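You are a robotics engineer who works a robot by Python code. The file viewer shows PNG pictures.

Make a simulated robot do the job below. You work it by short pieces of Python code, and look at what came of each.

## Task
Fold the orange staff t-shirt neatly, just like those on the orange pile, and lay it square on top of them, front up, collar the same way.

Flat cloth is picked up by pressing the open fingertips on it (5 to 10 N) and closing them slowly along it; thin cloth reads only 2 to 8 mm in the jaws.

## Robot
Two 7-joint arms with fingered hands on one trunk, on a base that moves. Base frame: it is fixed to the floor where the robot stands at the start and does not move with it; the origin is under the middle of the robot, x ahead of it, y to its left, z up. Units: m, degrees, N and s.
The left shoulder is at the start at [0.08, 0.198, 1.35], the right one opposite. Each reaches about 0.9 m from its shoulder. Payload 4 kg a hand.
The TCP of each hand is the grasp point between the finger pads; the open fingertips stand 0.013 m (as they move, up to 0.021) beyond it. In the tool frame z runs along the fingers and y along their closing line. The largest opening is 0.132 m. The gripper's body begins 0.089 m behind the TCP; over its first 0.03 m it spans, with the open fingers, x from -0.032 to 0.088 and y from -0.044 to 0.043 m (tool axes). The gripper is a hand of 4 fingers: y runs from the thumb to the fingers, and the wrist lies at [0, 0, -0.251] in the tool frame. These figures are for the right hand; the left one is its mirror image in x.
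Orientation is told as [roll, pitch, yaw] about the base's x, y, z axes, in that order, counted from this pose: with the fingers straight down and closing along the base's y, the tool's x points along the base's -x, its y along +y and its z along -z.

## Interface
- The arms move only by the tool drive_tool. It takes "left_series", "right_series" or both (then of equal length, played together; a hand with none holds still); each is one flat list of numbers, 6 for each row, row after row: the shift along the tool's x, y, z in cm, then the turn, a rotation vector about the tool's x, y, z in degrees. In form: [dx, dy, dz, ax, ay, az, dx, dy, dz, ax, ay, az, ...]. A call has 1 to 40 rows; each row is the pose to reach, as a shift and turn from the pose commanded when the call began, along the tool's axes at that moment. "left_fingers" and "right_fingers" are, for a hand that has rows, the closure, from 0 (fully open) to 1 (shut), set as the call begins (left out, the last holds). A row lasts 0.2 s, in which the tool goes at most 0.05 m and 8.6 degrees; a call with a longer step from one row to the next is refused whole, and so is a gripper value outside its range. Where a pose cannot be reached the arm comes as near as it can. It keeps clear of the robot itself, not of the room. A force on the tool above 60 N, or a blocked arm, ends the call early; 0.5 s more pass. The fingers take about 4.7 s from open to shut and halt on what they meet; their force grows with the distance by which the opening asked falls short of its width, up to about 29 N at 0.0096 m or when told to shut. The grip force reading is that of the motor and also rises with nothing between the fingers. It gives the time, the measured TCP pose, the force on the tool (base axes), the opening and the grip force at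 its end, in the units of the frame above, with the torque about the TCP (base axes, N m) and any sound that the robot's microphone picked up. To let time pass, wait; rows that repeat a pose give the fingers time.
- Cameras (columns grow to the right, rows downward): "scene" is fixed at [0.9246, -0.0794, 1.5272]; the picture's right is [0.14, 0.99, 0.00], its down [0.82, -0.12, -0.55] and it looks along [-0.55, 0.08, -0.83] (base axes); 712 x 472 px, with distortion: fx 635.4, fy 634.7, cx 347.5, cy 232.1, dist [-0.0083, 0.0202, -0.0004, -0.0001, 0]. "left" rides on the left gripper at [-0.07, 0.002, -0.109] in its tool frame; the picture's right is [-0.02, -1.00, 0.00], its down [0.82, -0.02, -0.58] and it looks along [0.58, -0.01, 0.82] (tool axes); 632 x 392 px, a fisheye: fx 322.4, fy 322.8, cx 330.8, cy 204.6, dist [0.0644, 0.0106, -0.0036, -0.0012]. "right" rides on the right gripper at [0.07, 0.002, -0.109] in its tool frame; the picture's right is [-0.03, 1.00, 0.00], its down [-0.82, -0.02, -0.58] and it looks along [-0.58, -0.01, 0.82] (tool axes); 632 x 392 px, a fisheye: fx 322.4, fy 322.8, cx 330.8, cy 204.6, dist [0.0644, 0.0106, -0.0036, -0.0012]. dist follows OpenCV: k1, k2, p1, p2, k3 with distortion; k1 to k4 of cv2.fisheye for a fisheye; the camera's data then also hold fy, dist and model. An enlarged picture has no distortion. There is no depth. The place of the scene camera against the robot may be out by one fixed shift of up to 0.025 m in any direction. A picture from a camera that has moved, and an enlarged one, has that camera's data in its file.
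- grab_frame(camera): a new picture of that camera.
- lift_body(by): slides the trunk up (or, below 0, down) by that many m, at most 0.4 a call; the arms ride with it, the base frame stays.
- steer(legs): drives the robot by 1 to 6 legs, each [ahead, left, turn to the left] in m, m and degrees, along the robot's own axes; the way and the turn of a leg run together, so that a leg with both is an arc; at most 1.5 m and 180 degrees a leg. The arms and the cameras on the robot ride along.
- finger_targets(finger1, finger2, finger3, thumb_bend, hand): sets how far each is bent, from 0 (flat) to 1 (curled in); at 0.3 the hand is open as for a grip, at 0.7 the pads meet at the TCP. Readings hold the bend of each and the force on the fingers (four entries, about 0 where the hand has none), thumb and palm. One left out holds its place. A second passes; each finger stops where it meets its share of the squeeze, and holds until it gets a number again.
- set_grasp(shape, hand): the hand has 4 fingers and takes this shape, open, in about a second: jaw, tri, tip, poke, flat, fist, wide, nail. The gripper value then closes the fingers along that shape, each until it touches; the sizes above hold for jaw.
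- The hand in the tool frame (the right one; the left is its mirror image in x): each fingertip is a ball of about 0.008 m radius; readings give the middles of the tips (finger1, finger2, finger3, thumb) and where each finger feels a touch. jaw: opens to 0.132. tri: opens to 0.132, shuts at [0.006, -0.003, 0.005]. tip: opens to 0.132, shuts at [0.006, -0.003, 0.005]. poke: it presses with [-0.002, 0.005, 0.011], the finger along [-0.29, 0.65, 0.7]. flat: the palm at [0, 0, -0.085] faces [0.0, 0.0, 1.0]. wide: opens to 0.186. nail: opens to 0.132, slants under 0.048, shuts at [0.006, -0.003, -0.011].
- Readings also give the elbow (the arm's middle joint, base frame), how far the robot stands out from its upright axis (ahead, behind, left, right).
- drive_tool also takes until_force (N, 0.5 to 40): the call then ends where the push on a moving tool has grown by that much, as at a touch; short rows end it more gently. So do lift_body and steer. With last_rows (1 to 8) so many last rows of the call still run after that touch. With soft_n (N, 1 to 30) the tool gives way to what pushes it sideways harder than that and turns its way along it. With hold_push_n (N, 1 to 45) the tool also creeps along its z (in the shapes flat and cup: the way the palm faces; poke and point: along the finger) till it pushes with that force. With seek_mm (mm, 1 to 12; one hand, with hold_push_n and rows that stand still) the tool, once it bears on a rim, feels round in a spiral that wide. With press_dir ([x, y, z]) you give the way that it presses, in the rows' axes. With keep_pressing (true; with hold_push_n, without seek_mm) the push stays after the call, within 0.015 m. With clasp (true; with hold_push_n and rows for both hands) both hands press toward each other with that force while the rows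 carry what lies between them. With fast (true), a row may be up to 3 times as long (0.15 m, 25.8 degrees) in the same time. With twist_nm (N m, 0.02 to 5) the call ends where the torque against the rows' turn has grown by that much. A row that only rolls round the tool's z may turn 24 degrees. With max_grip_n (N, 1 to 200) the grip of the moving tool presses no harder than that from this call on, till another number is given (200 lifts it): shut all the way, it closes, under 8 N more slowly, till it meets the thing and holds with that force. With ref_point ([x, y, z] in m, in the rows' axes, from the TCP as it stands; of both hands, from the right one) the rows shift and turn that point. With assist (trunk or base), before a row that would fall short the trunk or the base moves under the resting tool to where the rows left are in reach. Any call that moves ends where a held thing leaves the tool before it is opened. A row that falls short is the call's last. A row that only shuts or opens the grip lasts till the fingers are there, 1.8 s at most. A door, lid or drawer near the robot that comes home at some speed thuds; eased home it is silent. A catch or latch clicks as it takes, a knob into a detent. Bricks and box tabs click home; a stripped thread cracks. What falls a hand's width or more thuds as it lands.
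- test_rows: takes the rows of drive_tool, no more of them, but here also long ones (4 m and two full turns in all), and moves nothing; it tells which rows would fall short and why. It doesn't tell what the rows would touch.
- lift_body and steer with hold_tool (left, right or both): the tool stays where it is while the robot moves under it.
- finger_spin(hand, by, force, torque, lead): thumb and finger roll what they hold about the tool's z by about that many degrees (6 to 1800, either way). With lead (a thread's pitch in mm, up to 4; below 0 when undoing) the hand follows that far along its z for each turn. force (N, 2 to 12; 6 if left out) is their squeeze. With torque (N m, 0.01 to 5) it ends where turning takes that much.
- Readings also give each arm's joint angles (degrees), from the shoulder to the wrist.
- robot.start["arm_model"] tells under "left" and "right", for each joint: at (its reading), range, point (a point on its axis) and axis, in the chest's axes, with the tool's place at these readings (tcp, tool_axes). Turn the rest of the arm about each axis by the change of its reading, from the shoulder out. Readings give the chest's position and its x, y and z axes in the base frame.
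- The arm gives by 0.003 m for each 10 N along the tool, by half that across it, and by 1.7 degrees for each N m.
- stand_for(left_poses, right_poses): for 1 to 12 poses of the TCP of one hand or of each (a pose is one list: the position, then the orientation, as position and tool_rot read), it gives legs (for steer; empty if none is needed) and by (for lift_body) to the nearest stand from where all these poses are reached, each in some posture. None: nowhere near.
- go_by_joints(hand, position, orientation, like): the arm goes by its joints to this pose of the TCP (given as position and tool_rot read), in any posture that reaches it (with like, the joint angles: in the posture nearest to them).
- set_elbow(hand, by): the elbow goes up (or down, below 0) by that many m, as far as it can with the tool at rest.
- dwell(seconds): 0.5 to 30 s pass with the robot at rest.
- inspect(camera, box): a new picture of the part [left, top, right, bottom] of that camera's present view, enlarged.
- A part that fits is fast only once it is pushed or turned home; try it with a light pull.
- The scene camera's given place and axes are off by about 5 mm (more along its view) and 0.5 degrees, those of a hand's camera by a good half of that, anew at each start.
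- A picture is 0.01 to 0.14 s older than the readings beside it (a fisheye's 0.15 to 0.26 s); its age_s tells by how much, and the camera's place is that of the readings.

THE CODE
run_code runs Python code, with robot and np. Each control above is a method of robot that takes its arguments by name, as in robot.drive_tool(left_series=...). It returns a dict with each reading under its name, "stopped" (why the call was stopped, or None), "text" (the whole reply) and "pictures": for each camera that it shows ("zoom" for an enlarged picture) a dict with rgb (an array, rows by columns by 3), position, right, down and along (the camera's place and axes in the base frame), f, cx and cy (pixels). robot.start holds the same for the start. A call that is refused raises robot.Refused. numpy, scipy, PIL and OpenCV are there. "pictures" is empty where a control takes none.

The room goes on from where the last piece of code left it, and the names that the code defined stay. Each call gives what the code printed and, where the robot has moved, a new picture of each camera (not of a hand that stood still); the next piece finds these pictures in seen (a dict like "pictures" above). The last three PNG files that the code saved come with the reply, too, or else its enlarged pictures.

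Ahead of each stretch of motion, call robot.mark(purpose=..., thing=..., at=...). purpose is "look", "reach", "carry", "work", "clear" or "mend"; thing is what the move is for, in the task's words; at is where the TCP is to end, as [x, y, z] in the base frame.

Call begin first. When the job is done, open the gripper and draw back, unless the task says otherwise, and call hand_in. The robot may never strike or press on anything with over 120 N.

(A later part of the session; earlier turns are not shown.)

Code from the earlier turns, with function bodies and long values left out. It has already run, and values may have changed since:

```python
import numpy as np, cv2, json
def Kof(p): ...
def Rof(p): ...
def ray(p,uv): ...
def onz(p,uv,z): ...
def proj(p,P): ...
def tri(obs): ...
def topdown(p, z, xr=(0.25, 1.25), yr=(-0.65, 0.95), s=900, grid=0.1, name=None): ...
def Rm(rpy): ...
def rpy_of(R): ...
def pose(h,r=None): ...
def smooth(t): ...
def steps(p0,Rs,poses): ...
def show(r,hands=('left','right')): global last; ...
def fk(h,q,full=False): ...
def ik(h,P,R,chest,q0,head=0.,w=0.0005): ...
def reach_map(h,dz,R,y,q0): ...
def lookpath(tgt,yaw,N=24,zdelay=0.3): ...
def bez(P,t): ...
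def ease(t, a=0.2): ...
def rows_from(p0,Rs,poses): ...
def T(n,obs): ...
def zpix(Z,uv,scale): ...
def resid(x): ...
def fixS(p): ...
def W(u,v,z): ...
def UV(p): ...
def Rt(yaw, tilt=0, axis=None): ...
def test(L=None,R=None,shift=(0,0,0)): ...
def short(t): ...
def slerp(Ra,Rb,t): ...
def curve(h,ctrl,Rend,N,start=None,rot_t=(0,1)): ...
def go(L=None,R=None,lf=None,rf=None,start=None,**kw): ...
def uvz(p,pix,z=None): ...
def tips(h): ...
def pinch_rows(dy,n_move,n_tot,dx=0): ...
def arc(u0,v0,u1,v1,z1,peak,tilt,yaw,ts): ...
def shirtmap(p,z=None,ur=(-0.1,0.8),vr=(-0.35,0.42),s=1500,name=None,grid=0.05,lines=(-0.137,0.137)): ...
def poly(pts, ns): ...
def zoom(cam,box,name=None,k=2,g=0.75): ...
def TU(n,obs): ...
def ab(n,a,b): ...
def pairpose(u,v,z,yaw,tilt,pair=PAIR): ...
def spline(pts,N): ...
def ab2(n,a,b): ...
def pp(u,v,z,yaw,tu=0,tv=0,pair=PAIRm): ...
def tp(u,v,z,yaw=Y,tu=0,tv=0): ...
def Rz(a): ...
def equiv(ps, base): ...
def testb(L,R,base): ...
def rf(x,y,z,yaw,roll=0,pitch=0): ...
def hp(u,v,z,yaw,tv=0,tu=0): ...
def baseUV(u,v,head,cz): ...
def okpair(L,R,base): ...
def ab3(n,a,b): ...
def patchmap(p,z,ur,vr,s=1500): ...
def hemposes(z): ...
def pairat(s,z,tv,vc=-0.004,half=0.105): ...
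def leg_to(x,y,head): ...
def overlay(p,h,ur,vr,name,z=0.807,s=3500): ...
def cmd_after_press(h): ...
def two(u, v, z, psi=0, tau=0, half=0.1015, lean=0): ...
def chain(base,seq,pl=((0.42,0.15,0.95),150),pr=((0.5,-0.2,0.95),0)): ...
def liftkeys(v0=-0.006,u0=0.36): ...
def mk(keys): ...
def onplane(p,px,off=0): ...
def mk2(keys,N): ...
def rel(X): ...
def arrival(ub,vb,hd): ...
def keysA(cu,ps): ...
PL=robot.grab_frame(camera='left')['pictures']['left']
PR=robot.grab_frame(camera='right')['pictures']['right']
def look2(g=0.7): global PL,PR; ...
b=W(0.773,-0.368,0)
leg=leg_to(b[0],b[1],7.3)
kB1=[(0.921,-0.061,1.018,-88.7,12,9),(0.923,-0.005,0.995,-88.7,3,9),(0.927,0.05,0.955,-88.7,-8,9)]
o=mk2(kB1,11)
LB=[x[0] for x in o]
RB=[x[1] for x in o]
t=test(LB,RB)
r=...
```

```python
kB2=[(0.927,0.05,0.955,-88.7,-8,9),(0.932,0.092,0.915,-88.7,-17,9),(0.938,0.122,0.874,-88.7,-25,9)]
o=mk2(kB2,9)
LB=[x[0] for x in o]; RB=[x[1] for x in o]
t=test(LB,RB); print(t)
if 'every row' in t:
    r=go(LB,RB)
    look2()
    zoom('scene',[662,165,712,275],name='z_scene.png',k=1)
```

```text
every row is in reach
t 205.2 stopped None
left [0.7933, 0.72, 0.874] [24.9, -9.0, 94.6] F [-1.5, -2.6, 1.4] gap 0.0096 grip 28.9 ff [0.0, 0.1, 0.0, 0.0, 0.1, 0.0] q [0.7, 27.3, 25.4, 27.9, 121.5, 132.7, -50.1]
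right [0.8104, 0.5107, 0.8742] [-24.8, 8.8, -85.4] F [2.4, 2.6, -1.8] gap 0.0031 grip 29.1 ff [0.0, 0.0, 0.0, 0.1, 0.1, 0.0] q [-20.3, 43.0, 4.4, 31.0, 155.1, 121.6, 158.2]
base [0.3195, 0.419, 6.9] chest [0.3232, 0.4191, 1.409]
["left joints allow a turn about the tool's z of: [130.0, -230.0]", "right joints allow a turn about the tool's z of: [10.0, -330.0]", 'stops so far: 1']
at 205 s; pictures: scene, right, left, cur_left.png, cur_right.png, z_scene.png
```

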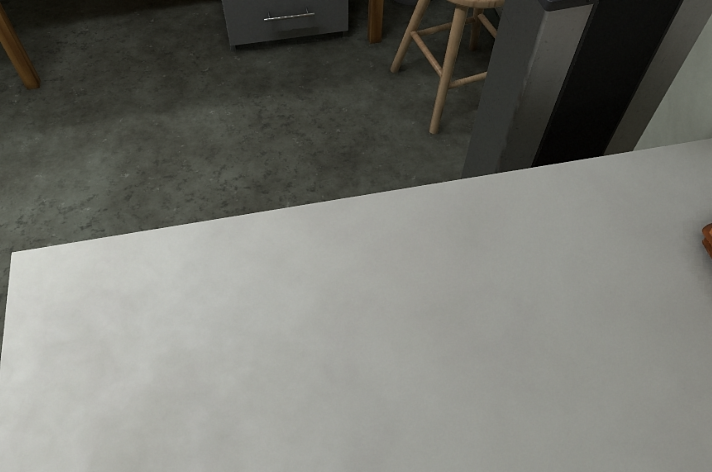

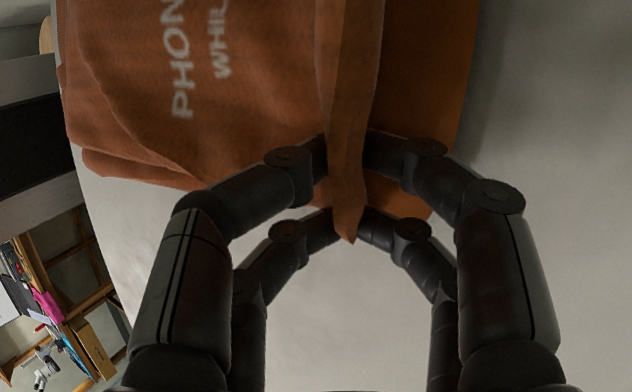

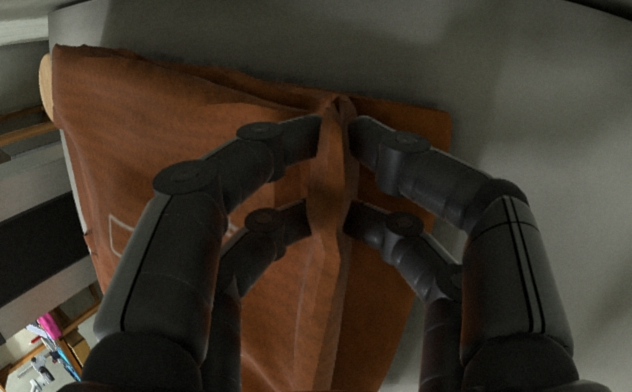

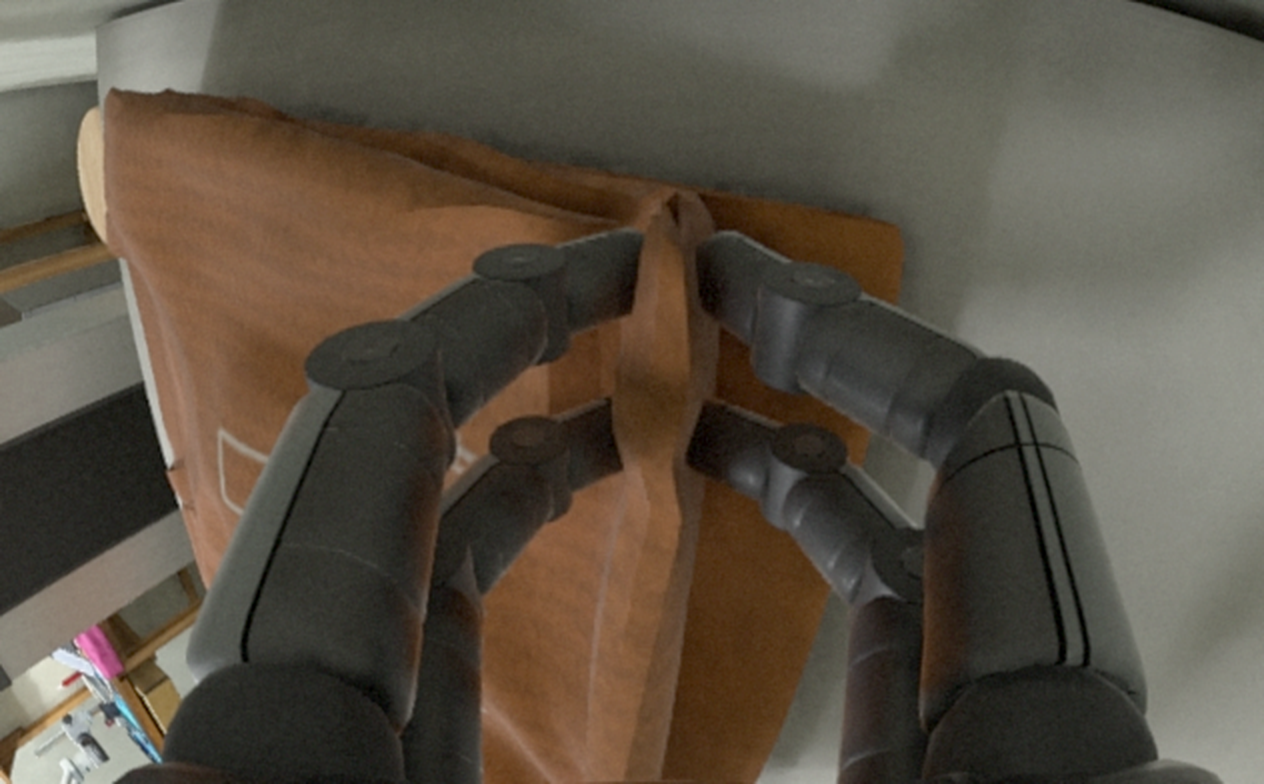

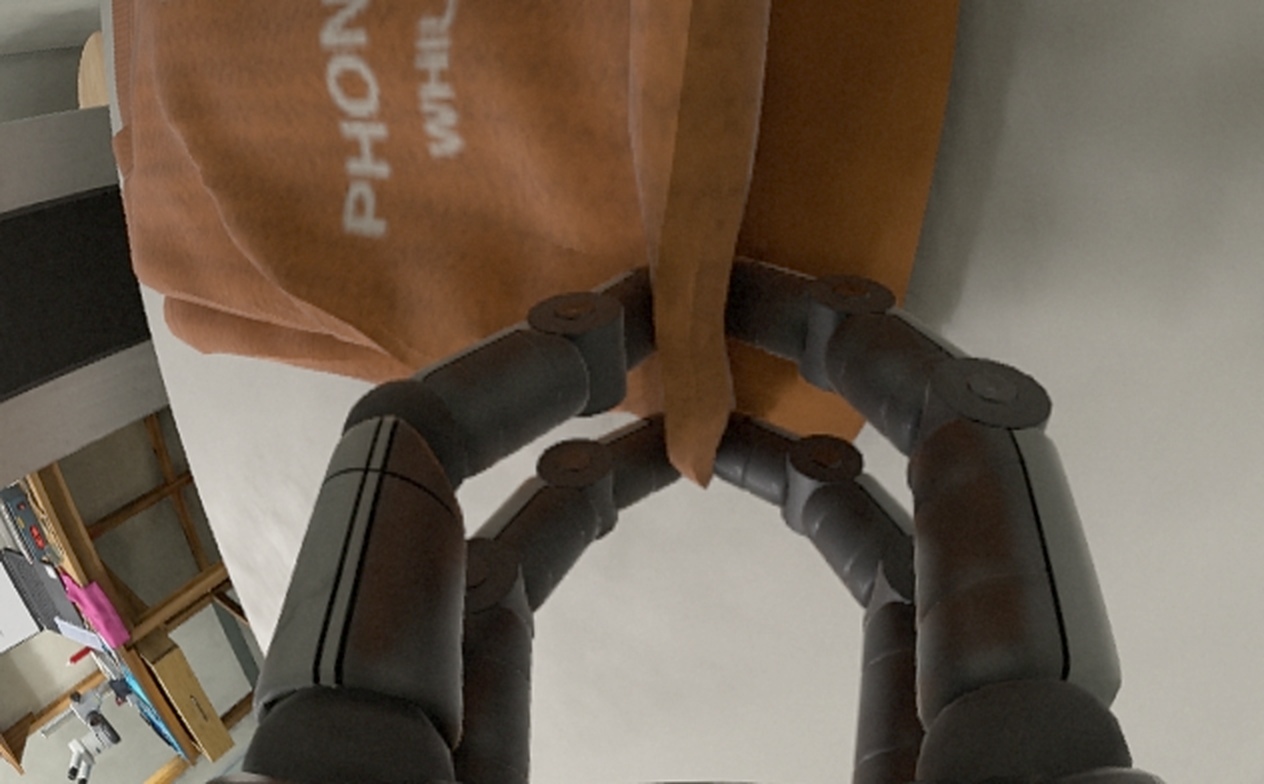

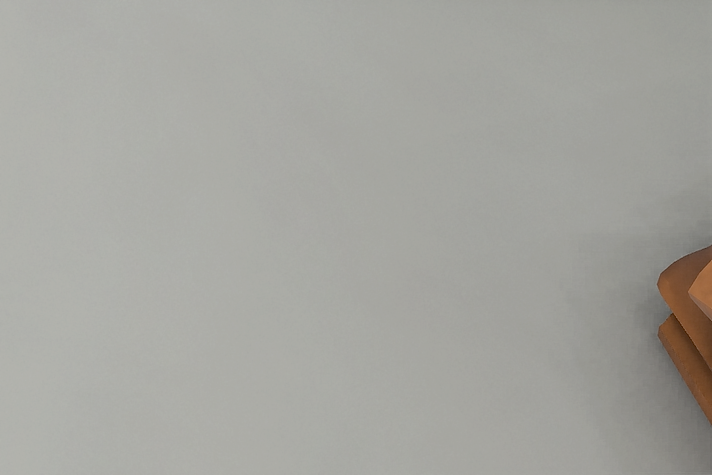

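```python
import inspect as _i
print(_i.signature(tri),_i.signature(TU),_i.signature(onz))
ZL=zoom('left',[50,170,150,290],name='z_left.png',k=1)
ZR=zoom('right',[30,20,160,200],name='z_right.png',k=1)
print(type(ZL))
shirtmap(PL,0.835,(0.70,1.16),(-0.33,0.22),name='mapL.png',lines=())
```

```text
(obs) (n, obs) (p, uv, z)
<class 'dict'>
at 205 s; pictures: z_left.png, z_right.png, mapL.png
```

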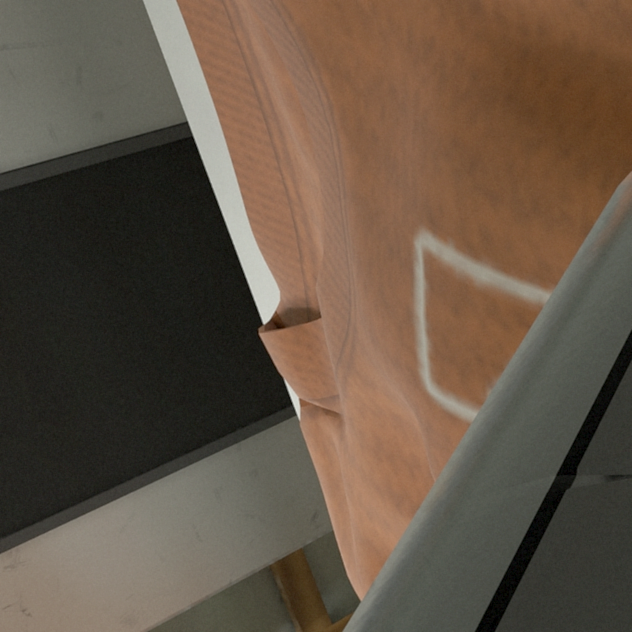

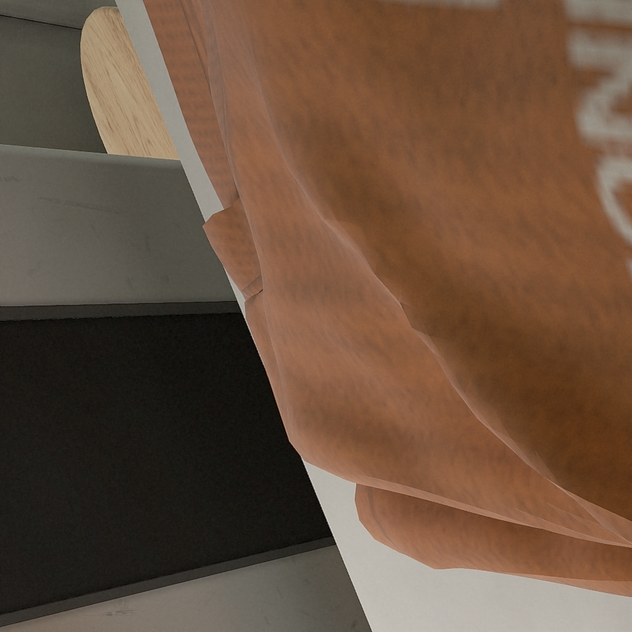

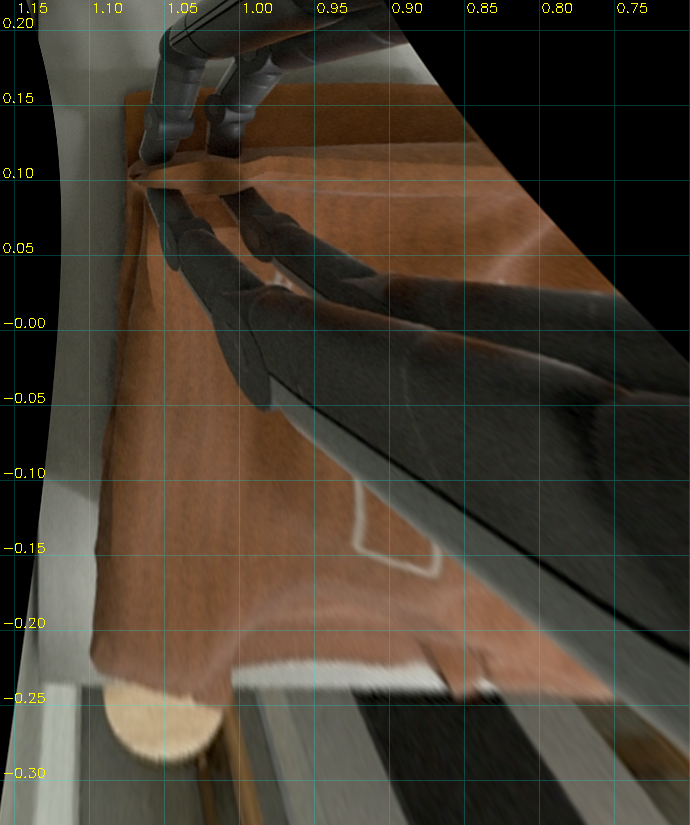

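```python
print(ZL.keys())
try:
    print(TU('collar tip R',[(ZL,(259,331)),(ZR,(203,226))]))
    print(TU('collar seam R',[(ZL,(301,400)),(ZR,(246,299))]))
except Exception as e: print('err',e)
for z in (0.84,0.85,0.86,0.87):
    print(z,np.round(uvz(ZL,(259,331),z),3),np.round(uvz(ZR,(203,226),z),3),'Rsh',np.round(uvz(ZR,(290,442),z),3),'hem',np.round(uvz(ZR,(356,515),z),3),np.round(uvz(ZR,(435,568),z),3),'Lsh',np.round(uvz(PL,(53,46),z),3))
print(np.round(UV(np.array(PL['position'])),3),np.round(UV(np.array(PR['position'])),3))
for h in ('left','right'): print(h,tips(h))
```

```text
dict_keys(['position', 'right', 'down', 'along', 'f', 'cx', 'cy', 'age_s', 'rgb'])
collar tip R [ 0.8761 -0.209   0.843 ] [0.0036 0.0036]
[0.47461195 0.53410068 0.84304733]
collar seam R [ 0.8543 -0.2037  0.8417] [0.0037 0.0037]
[0.48128641 0.512629   0.84172193]
0.84 [[ 0.866 -0.228]] [[ 0.876 -0.207]] Rsh [[ 0.804 -0.208]] hem [[ 0.781 -0.181]] [[ 0.769 -0.139]] Lsh [[ 1.098 -0.211]]
0.85 [[ 0.882 -0.201]] [[ 0.877 -0.18 ]] Rsh [[ 0.81  -0.182]] hem [[ 0.788 -0.156]] [[ 0.777 -0.118]] Lsh [[ 1.098 -0.184]]
0.86 [[ 0.898 -0.173]] [[ 0.878 -0.154]] Rsh [[ 0.816 -0.155]] hem [[ 0.796 -0.131]] [[ 0.785 -0.096]] Lsh [[ 1.098 -0.158]]
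0.87 [[ 0.914 -0.146]] [[ 0.878 -0.127]] Rsh [[ 0.822 -0.128]] hem [[ 0.804 -0.107]] [[ 0.794 -0.074]] Lsh [[ 1.098 -0.132]]
[1.097 0.163 0.983] [0.887 0.171 0.982]
left [[0.78415809 0.73761525 0.87549276]
 [0.78558315 0.70188849 0.87029008]
 [0.80273029 0.70353511 0.86413505]
 [0.80142047 0.74041555 0.86852796]]
right [[0.81952088 0.52983393 0.86750059]
 [0.82204385 0.49638431 0.86194023]
 [0.80728902 0.49257543 0.86966989]
 [0.80304318 0.52862535 0.87524363]]
at 205 s; pictures: none, as the robot has not moved
```

```python
kB3=[(0.938,0.122,0.874,-88.7,-25,9),(0.939,0.128,0.867,-88.7,-25,9),(0.939,0.131,0.863,-88.7,-25,9)]
o=mk2(kB3,3)
LB=[x[0] for x in o]; RB=[x[1] for x in o]
kB4=[(0.939,0.131,0.863,-88.7,-25,9),(0.939,0.134,0.868,-88.7,-23,9),(0.939,0.138,0.873,-88.7,-20,9)]
o4=mk2(kB4,6)
L4=[x[0] for x in o4]; R4=[x[1] for x in o4]
t=test(LB+L4,RB+R4); print(t)
if 'every row' in t:
    r=go(LB,RB)
    robot.mark(purpose='clear',thing='folded orange staff t-shirt on the pile',at=[float(x) for x in W(0.835,0.14,0.873)])
    r=go(L4,R4,lf=0.70,rf=0.72)
    look2()
    for h in ('left','right'): print(h,np.round([UV(x) for x in tips(h)],3))
```

```text
every row is in reach
t 206.4 stopped None
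left [0.8007, 0.7212, 0.8642] [24.9, -8.9, 94.5] F [-2.1, -2.1, 4.9] gap 0.0096 grip 29.0 ff [0.0, 0.1, 0.0, 0.0, 0.0, 0.0] q [0.7, 33.5, 17.8, 26.1, 125.0, 127.6, -46.4]
right [0.8175, 0.5131, 0.8653] [-25.3, 9.2, -85.5] F [-0.2, 2.8, 0.7] gap 0.0031 grip 28.6 ff [0.1, 0.0, 0.1, 0.0, 0.0, 0.0] q [-19.9, 59.5, -10.9, 19.0, 163.0, 107.4, 162.3]
base [0.3195, 0.419, 6.9] chest [0.3221, 0.4185, 1.409]
["left joints allow a turn about the tool's z of: [130.0, -220.0]", "right joints allow a turn about the tool's z of: [0.0, 0.0]", 'stops so far: 1']
t 208.6 stopped None
left [0.8091, 0.7225, 0.8725] [20.1, -8.9, 95.3] F [-0.7, -1.4, 1.4] gap 0.0393 grip 0.0 ff [0.1, 0.1, 0.0, 0.0, 0.0, 0.0] q [0.8, 25.6, 25.2, 32.6, 124.0, 129.3, -47.8]
right [0.8272, 0.5137, 0.8711] [-20.1, 8.8, -84.7] F [1.9, -0.4, -0.8] gap 0.0364 grip 0.1 ff [0.0, 0.0, 0.0, 0.1, 0.0, 0.0] q [-20.5, 45.0, -4.3, 40.9, 154.4, 119.9, 159.4]
base [0.3195, 0.419, 6.9] chest [0.3238, 0.4192, 1.4087]
["left joints allow a turn about the tool's z of: [130.0, -220.0]", "right joints allow a turn about the tool's z of: [10.0, -330.0]", 'stops so far: 1']
left [[1.06  0.108 0.88 ]
 [1.025 0.109 0.874]
 [1.029 0.16  0.856]
 [1.066 0.16  0.861]]
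right [[0.855 0.164 0.86 ]
 [0.82  0.165 0.854]
 [0.816 0.116 0.873]
 [0.85  0.115 0.878]]
at 209 s; pictures: scene, right, left, cur_left.png, cur_right.png
```

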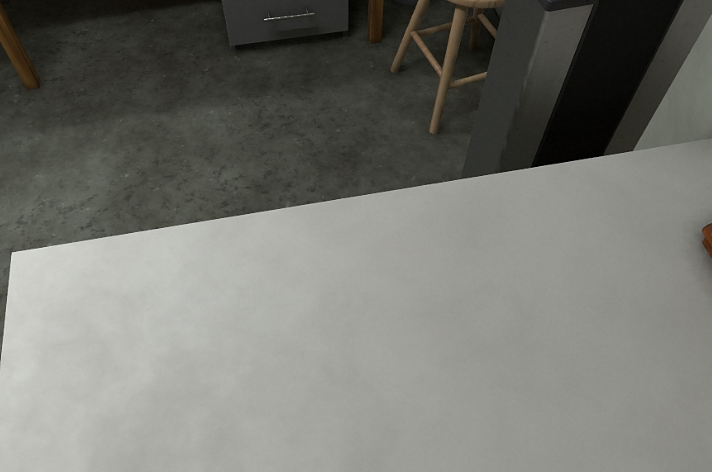

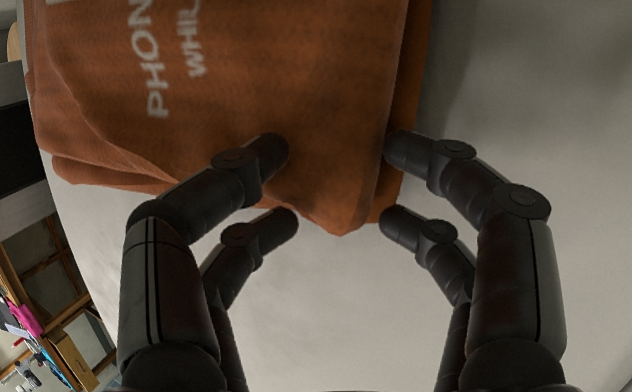

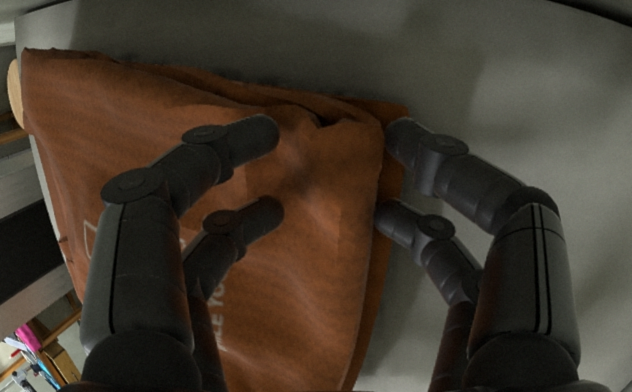

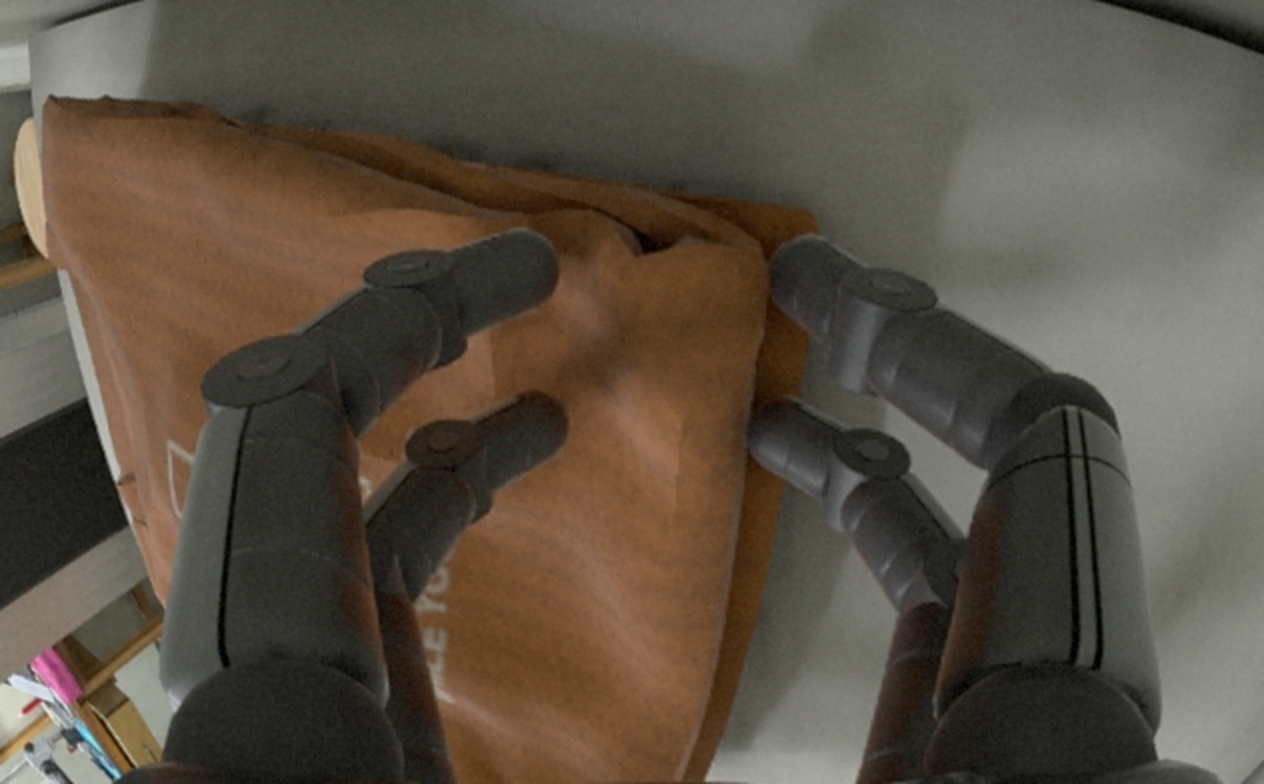

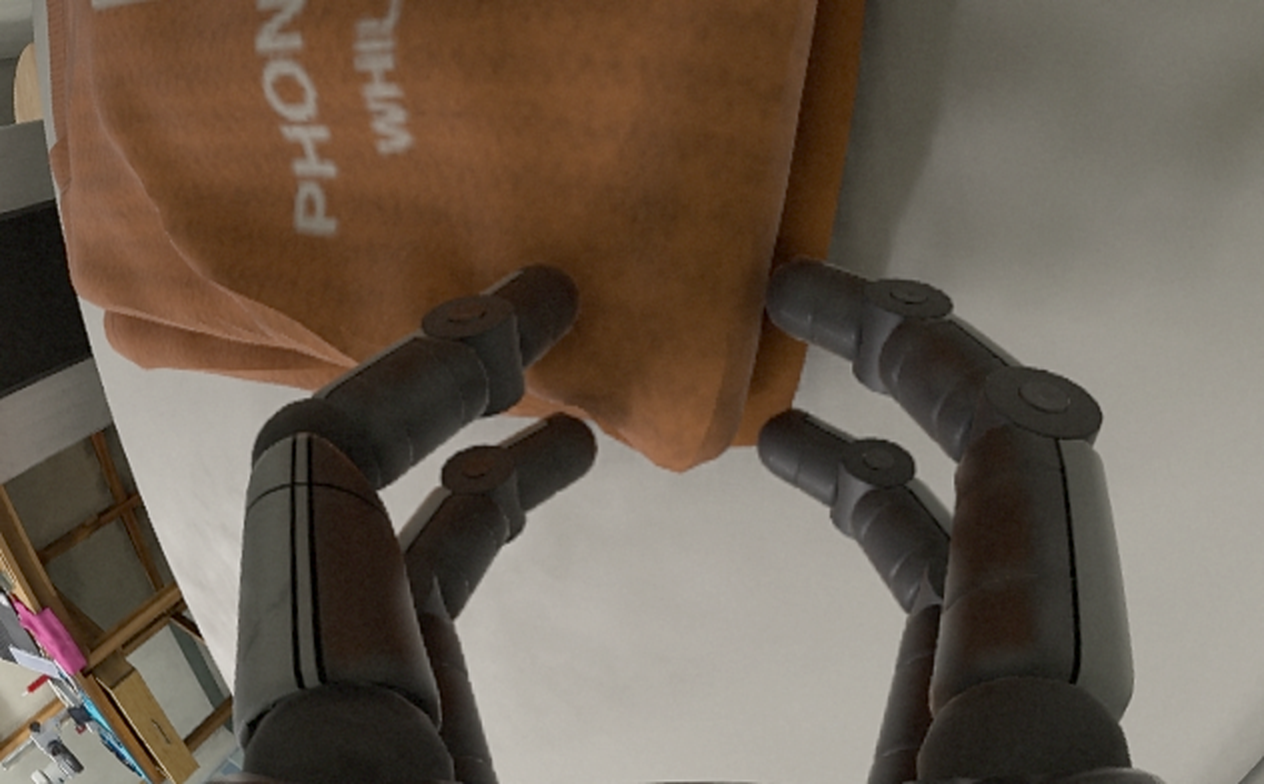

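```python
for end in [(0.925,-0.01,1.10,-88.7,0,9),(0.925,0.0,1.09,-88.7,0,9),(0.925,0.02,1.09,-88.7,-3,9)]:
    kC=[(0.939,0.138,0.873,-88.7,-20,9),(0.938,0.143,0.915,-88.7,-14,9),(0.932,0.095,1.01,-88.7,-6,9),end]
    o=mk2(kC,14)
    LC=[x[0] for x in o]; RC=[x[1] for x in o]
    t=test(LC,RC); print(end,t)
    if 'every row' in t: break
for a,b in zip(LC,RC): print(np.round(UV(a[0]),3),np.round(UV(b[0]),3))
```

```text
(0.925, -0.01, 1.1, -88.7, 0, 9) left hand would fall short: row 12, 13, 14 (row 12: joint 3, 6 at its end (1 is at the shoulder); short by 0.007 m and 0.0 degrees; no clear posture reaches the last pose from here; it does with the base -0.1 m ahead and 0.0 to the left; it does with the tool turned by [1.0, -15.0, -2.0] degrees about the base axes; with assist the robot looks for a place from which the rows are in reach)
(0.925, 0.0, 1.09, -88.7, 0, 9) left hand would fall short: row 13, 14 (row 13: joint 3, 6 at its end (1 is at the shoulder); short by 0.019 m and 0.0 degrees; no clear posture reaches the last pose from here; it does with the base -0.1 m ahead and 0.0 to the left; it does with the tool turned by [1.0, -15.0, -2.0] degrees about the base axes; with assist the robot looks for a place from which the rows are in reach)
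(0.925, 0.02, 1.09, -88.7, -3, 9) left hand would fall short: row 13, 14 (row 13: joint 3, 6 at its end (1 is at the shoulder); short by 0.024 m and 0.0 degrees; no clear posture reaches the last pose from here; it does with the base -0.1 m ahead and 0.0 to the left; it does with the tool turned by [1.0, -15.0, -2.0] degrees about the base axes; with assist the robot looks for a place from which the rows are in reach)
[1.044 0.137 0.875] [0.834 0.142 0.875]
[1.044 0.14  0.881] [0.835 0.145 0.881]
[1.043 0.143 0.889] [0.834 0.148 0.889]
[1.043 0.143 0.901] [0.834 0.148 0.901]
[1.042 0.14  0.916] [0.833 0.145 0.916]
[1.041 0.133 0.936] [0.832 0.138 0.936]
[1.04  0.123 0.96 ] [0.831 0.127 0.96 ]
[1.038 0.109 0.985] [0.829 0.114 0.985]
[1.037 0.094 1.009] [0.828 0.098 1.009]
[1.035 0.076 1.031] [0.826 0.081 1.031]
[1.033 0.058 1.051] [0.824 0.063 1.051]
[1.031 0.04  1.069] [0.822 0.045 1.069]
[1.03  0.023 1.085] [0.821 0.028 1.085]
[1.03  0.018 1.09 ] [0.82  0.022 1.09 ]
at 209 s; pictures: scene
```

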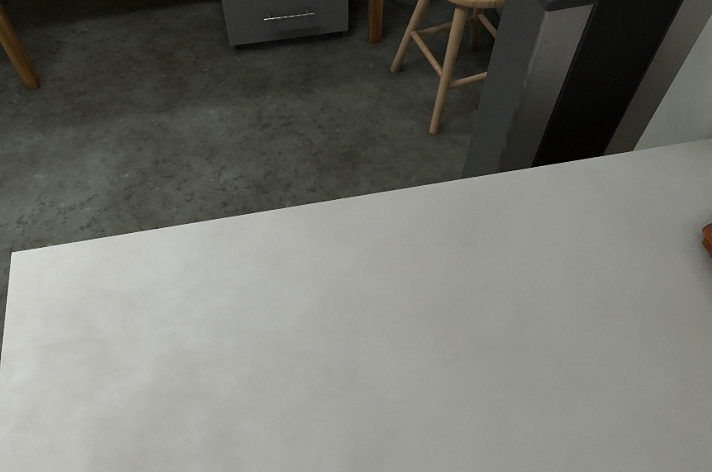

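```python
res={}
for end in [(0.925,-0.01,1.08,-88.7,8,9),(0.925,-0.01,1.06,-88.7,5,9),(0.925,0.0,1.04,-88.7,2,9),(0.925,-0.02,1.10,-88.7,12,9),(0.925,-0.02,1.05,-88.7,6,9)]:
    kC=[(0.939,0.138,0.873,-88.7,-20,9),(0.938,0.143,0.915,-88.7,-13,9),(0.932,0.085,0.995,-88.7,-1,9),end]
    o=mk2(kC,14)
    LC=[x[0] for x in o]; RC=[x[1] for x in o]
    t=test(LC,RC); print(end,t[:200]); res[end]=(LC,RC,t)
```

```text
(0.925, -0.01, 1.08, -88.7, 8, 9) every row is in reach
(0.925, -0.01, 1.06, -88.7, 5, 9) every row is in reach
(0.925, 0.0, 1.04, -88.7, 2, 9) every row is in reach
(0.925, -0.02, 1.1, -88.7, 12, 9) every row is in reach
(0.925, -0.02, 1.05, -88.7, 6, 9) every row is in reach
at 209 s; pictures: scene
```

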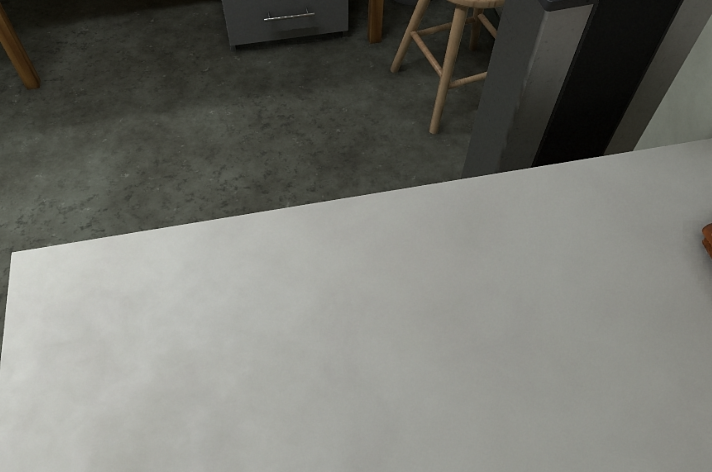

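```python
for end in [(0.925,-0.045,1.08,-88.7,9,9),(0.925,-0.03,1.08,-88.7,9,9),(0.925,-0.01,1.08,-88.7,8,9)]:
    kC=[(0.939,0.138,0.873,-88.7,-20,9),(0.938,0.143,0.915,-88.7,-13,9),(0.932,0.085,0.995,-88.7,-1,9),end]
    o=mk2(kC,16)
    LC=[x[0] for x in o]; RC=[x[1] for x in o]
    t=test(LC,RC); print(end,t[:200])
    if 'every row' in t: break
robot.mark(purpose='clear',thing='folded orange staff t-shirt on the pile',at=[float(x) for x in RC[-1][0]])
r=go(LC,RC,lf=0.0,rf=0.0)
look2()
shirtmap(PL,0.85,(0.70,1.16),(-0.33,0.22),name='mapL.png',lines=())
```

```text
(0.925, -0.045, 1.08, -88.7, 9, 9) every row is in reach
t 213.0 stopped None
left [0.6254, 0.6969, 1.0804] [-8.8, -9.1, 94.6] F [0.0, 1.2, 0.8] gap 0.1321 grip 0.0 ff [0.0, 0.0, 0.1, 0.0, 0.0, 0.0] q [1.4, -57.0, 76.4, 106.9, 101.5, 158.3, -78.2]
right [0.643, 0.4879, 1.0787] [9.2, 9.2, -85.4] F [-0.1, 1.6, -0.7] gap 0.1318 grip 0.1 ff [0.0, 0.0, 0.1, 0.1, 0.0, 0.0] q [-42.6, -33.9, 66.6, 98.3, 106.0, 163.6, 151.6]
base [0.3195, 0.419, 6.9] chest [0.3203, 0.4184, 1.4123]
["left joints allow a turn about the tool's z of: [100.0, -250.0]", "right joints allow a turn about the tool's z of: [20.0, -340.0]", 'stops so far: 1']
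at 213 s; pictures: scene, right, left, cur_left.png, cur_right.png, mapL.png
```

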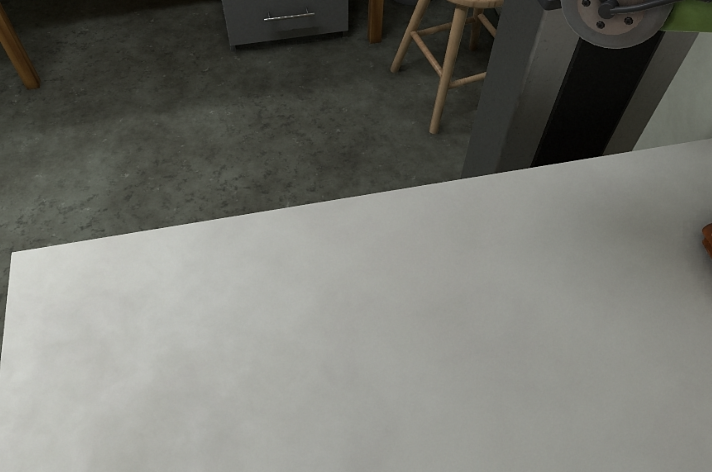

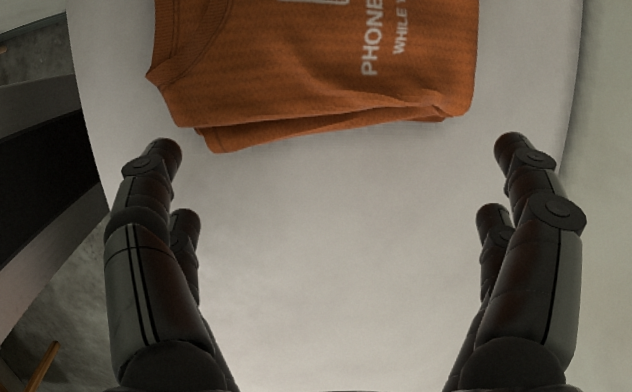

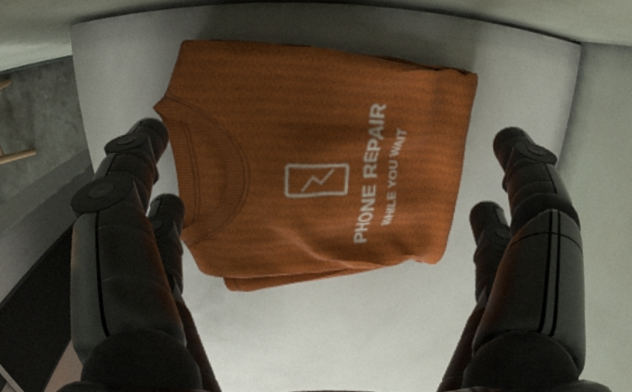

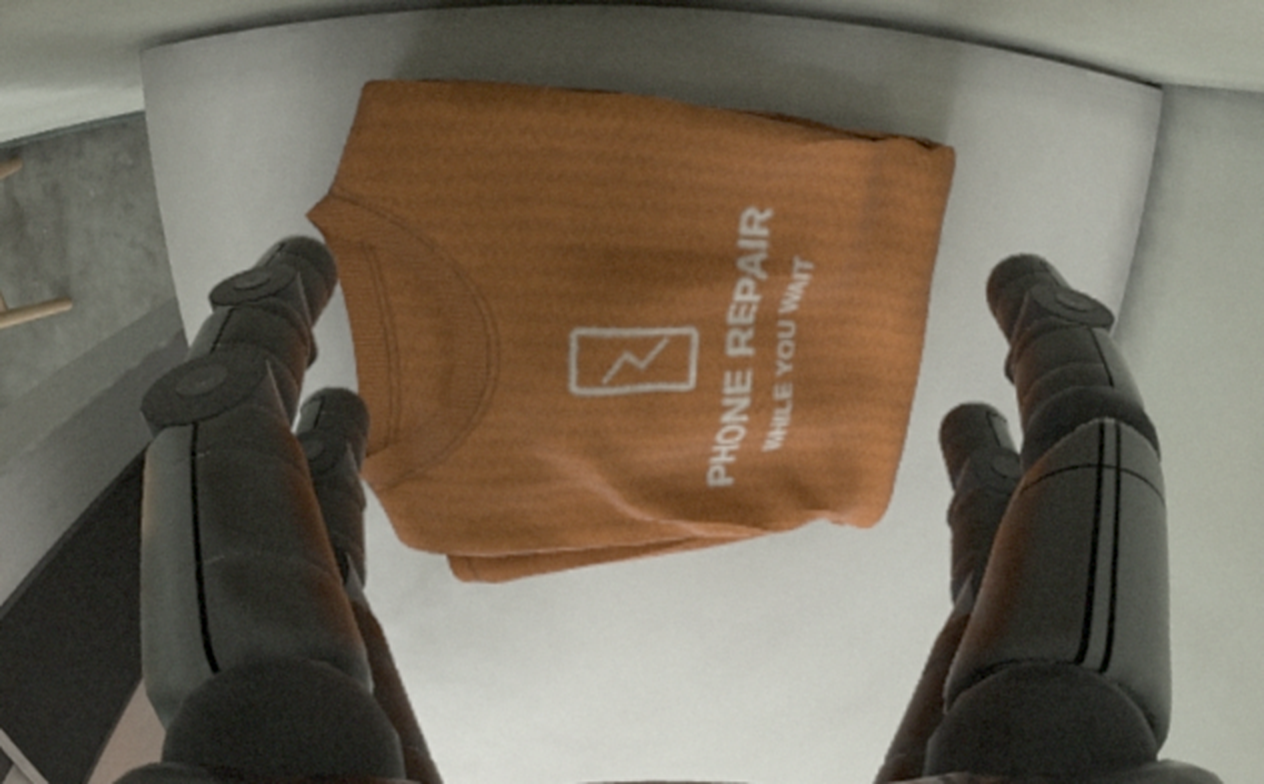

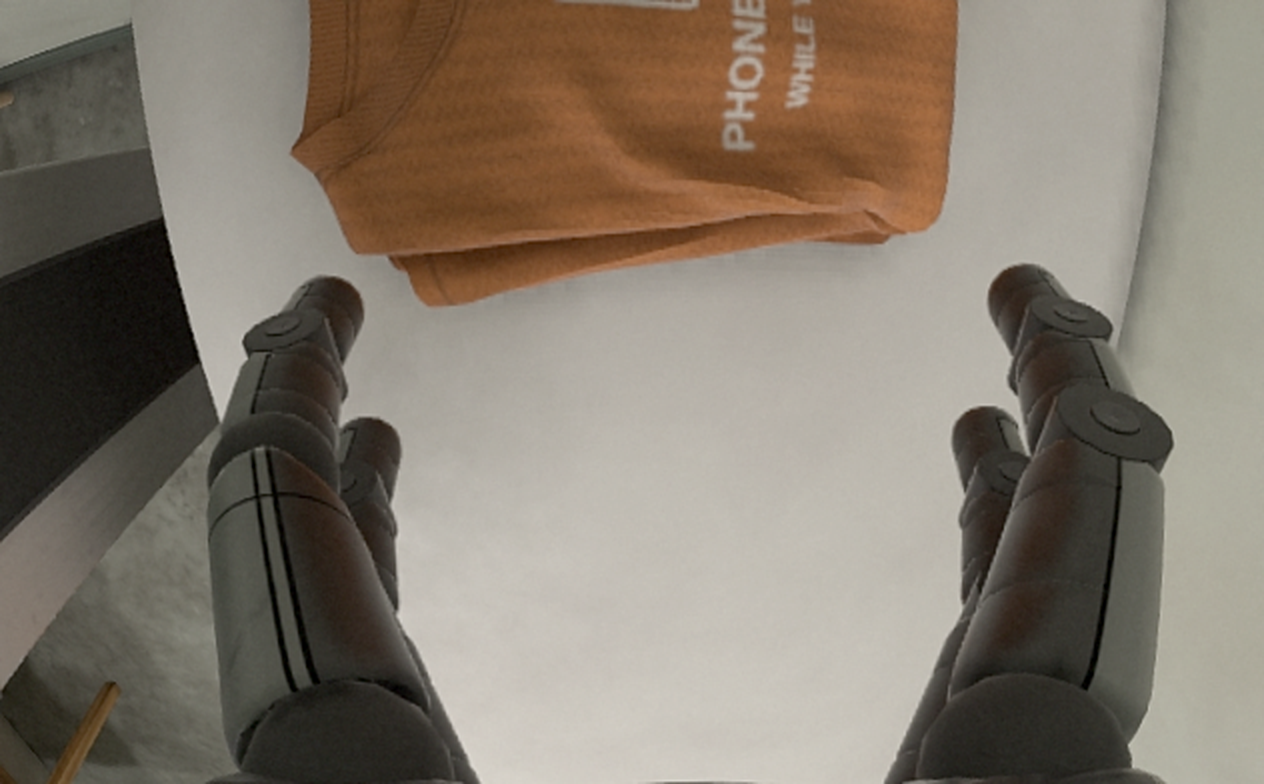

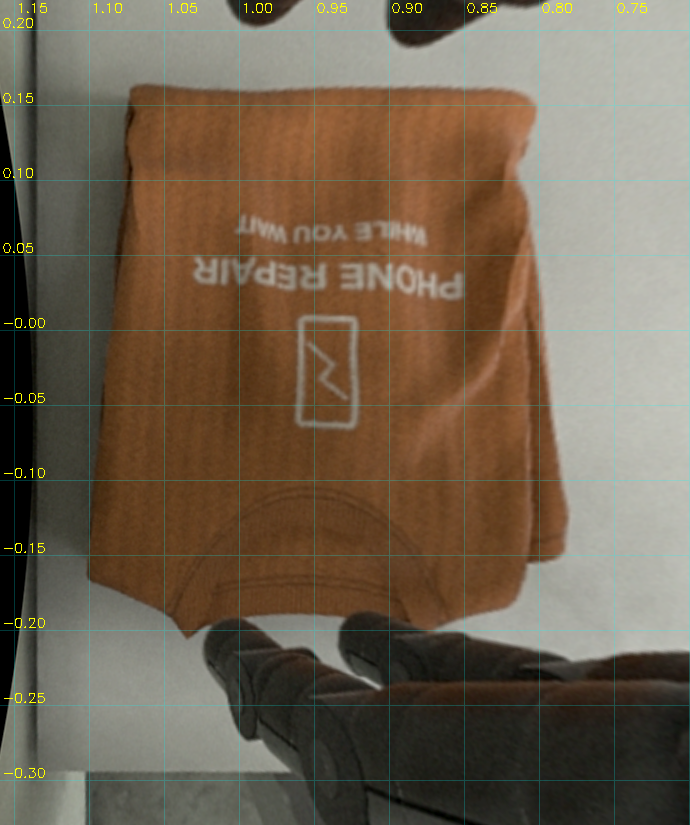

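```python
Z1=zoom('left',[140,25,330,215],name='z_1.png',k=2)
Z2=zoom('left',[160,150,470,310],name='z_2.png',k=2)
Z3=zoom('right',[130,0,490,170],name='z_3.png',k=2)
```

```text
at 213 s; pictures: z_1.png, z_2.png, z_3.png
```

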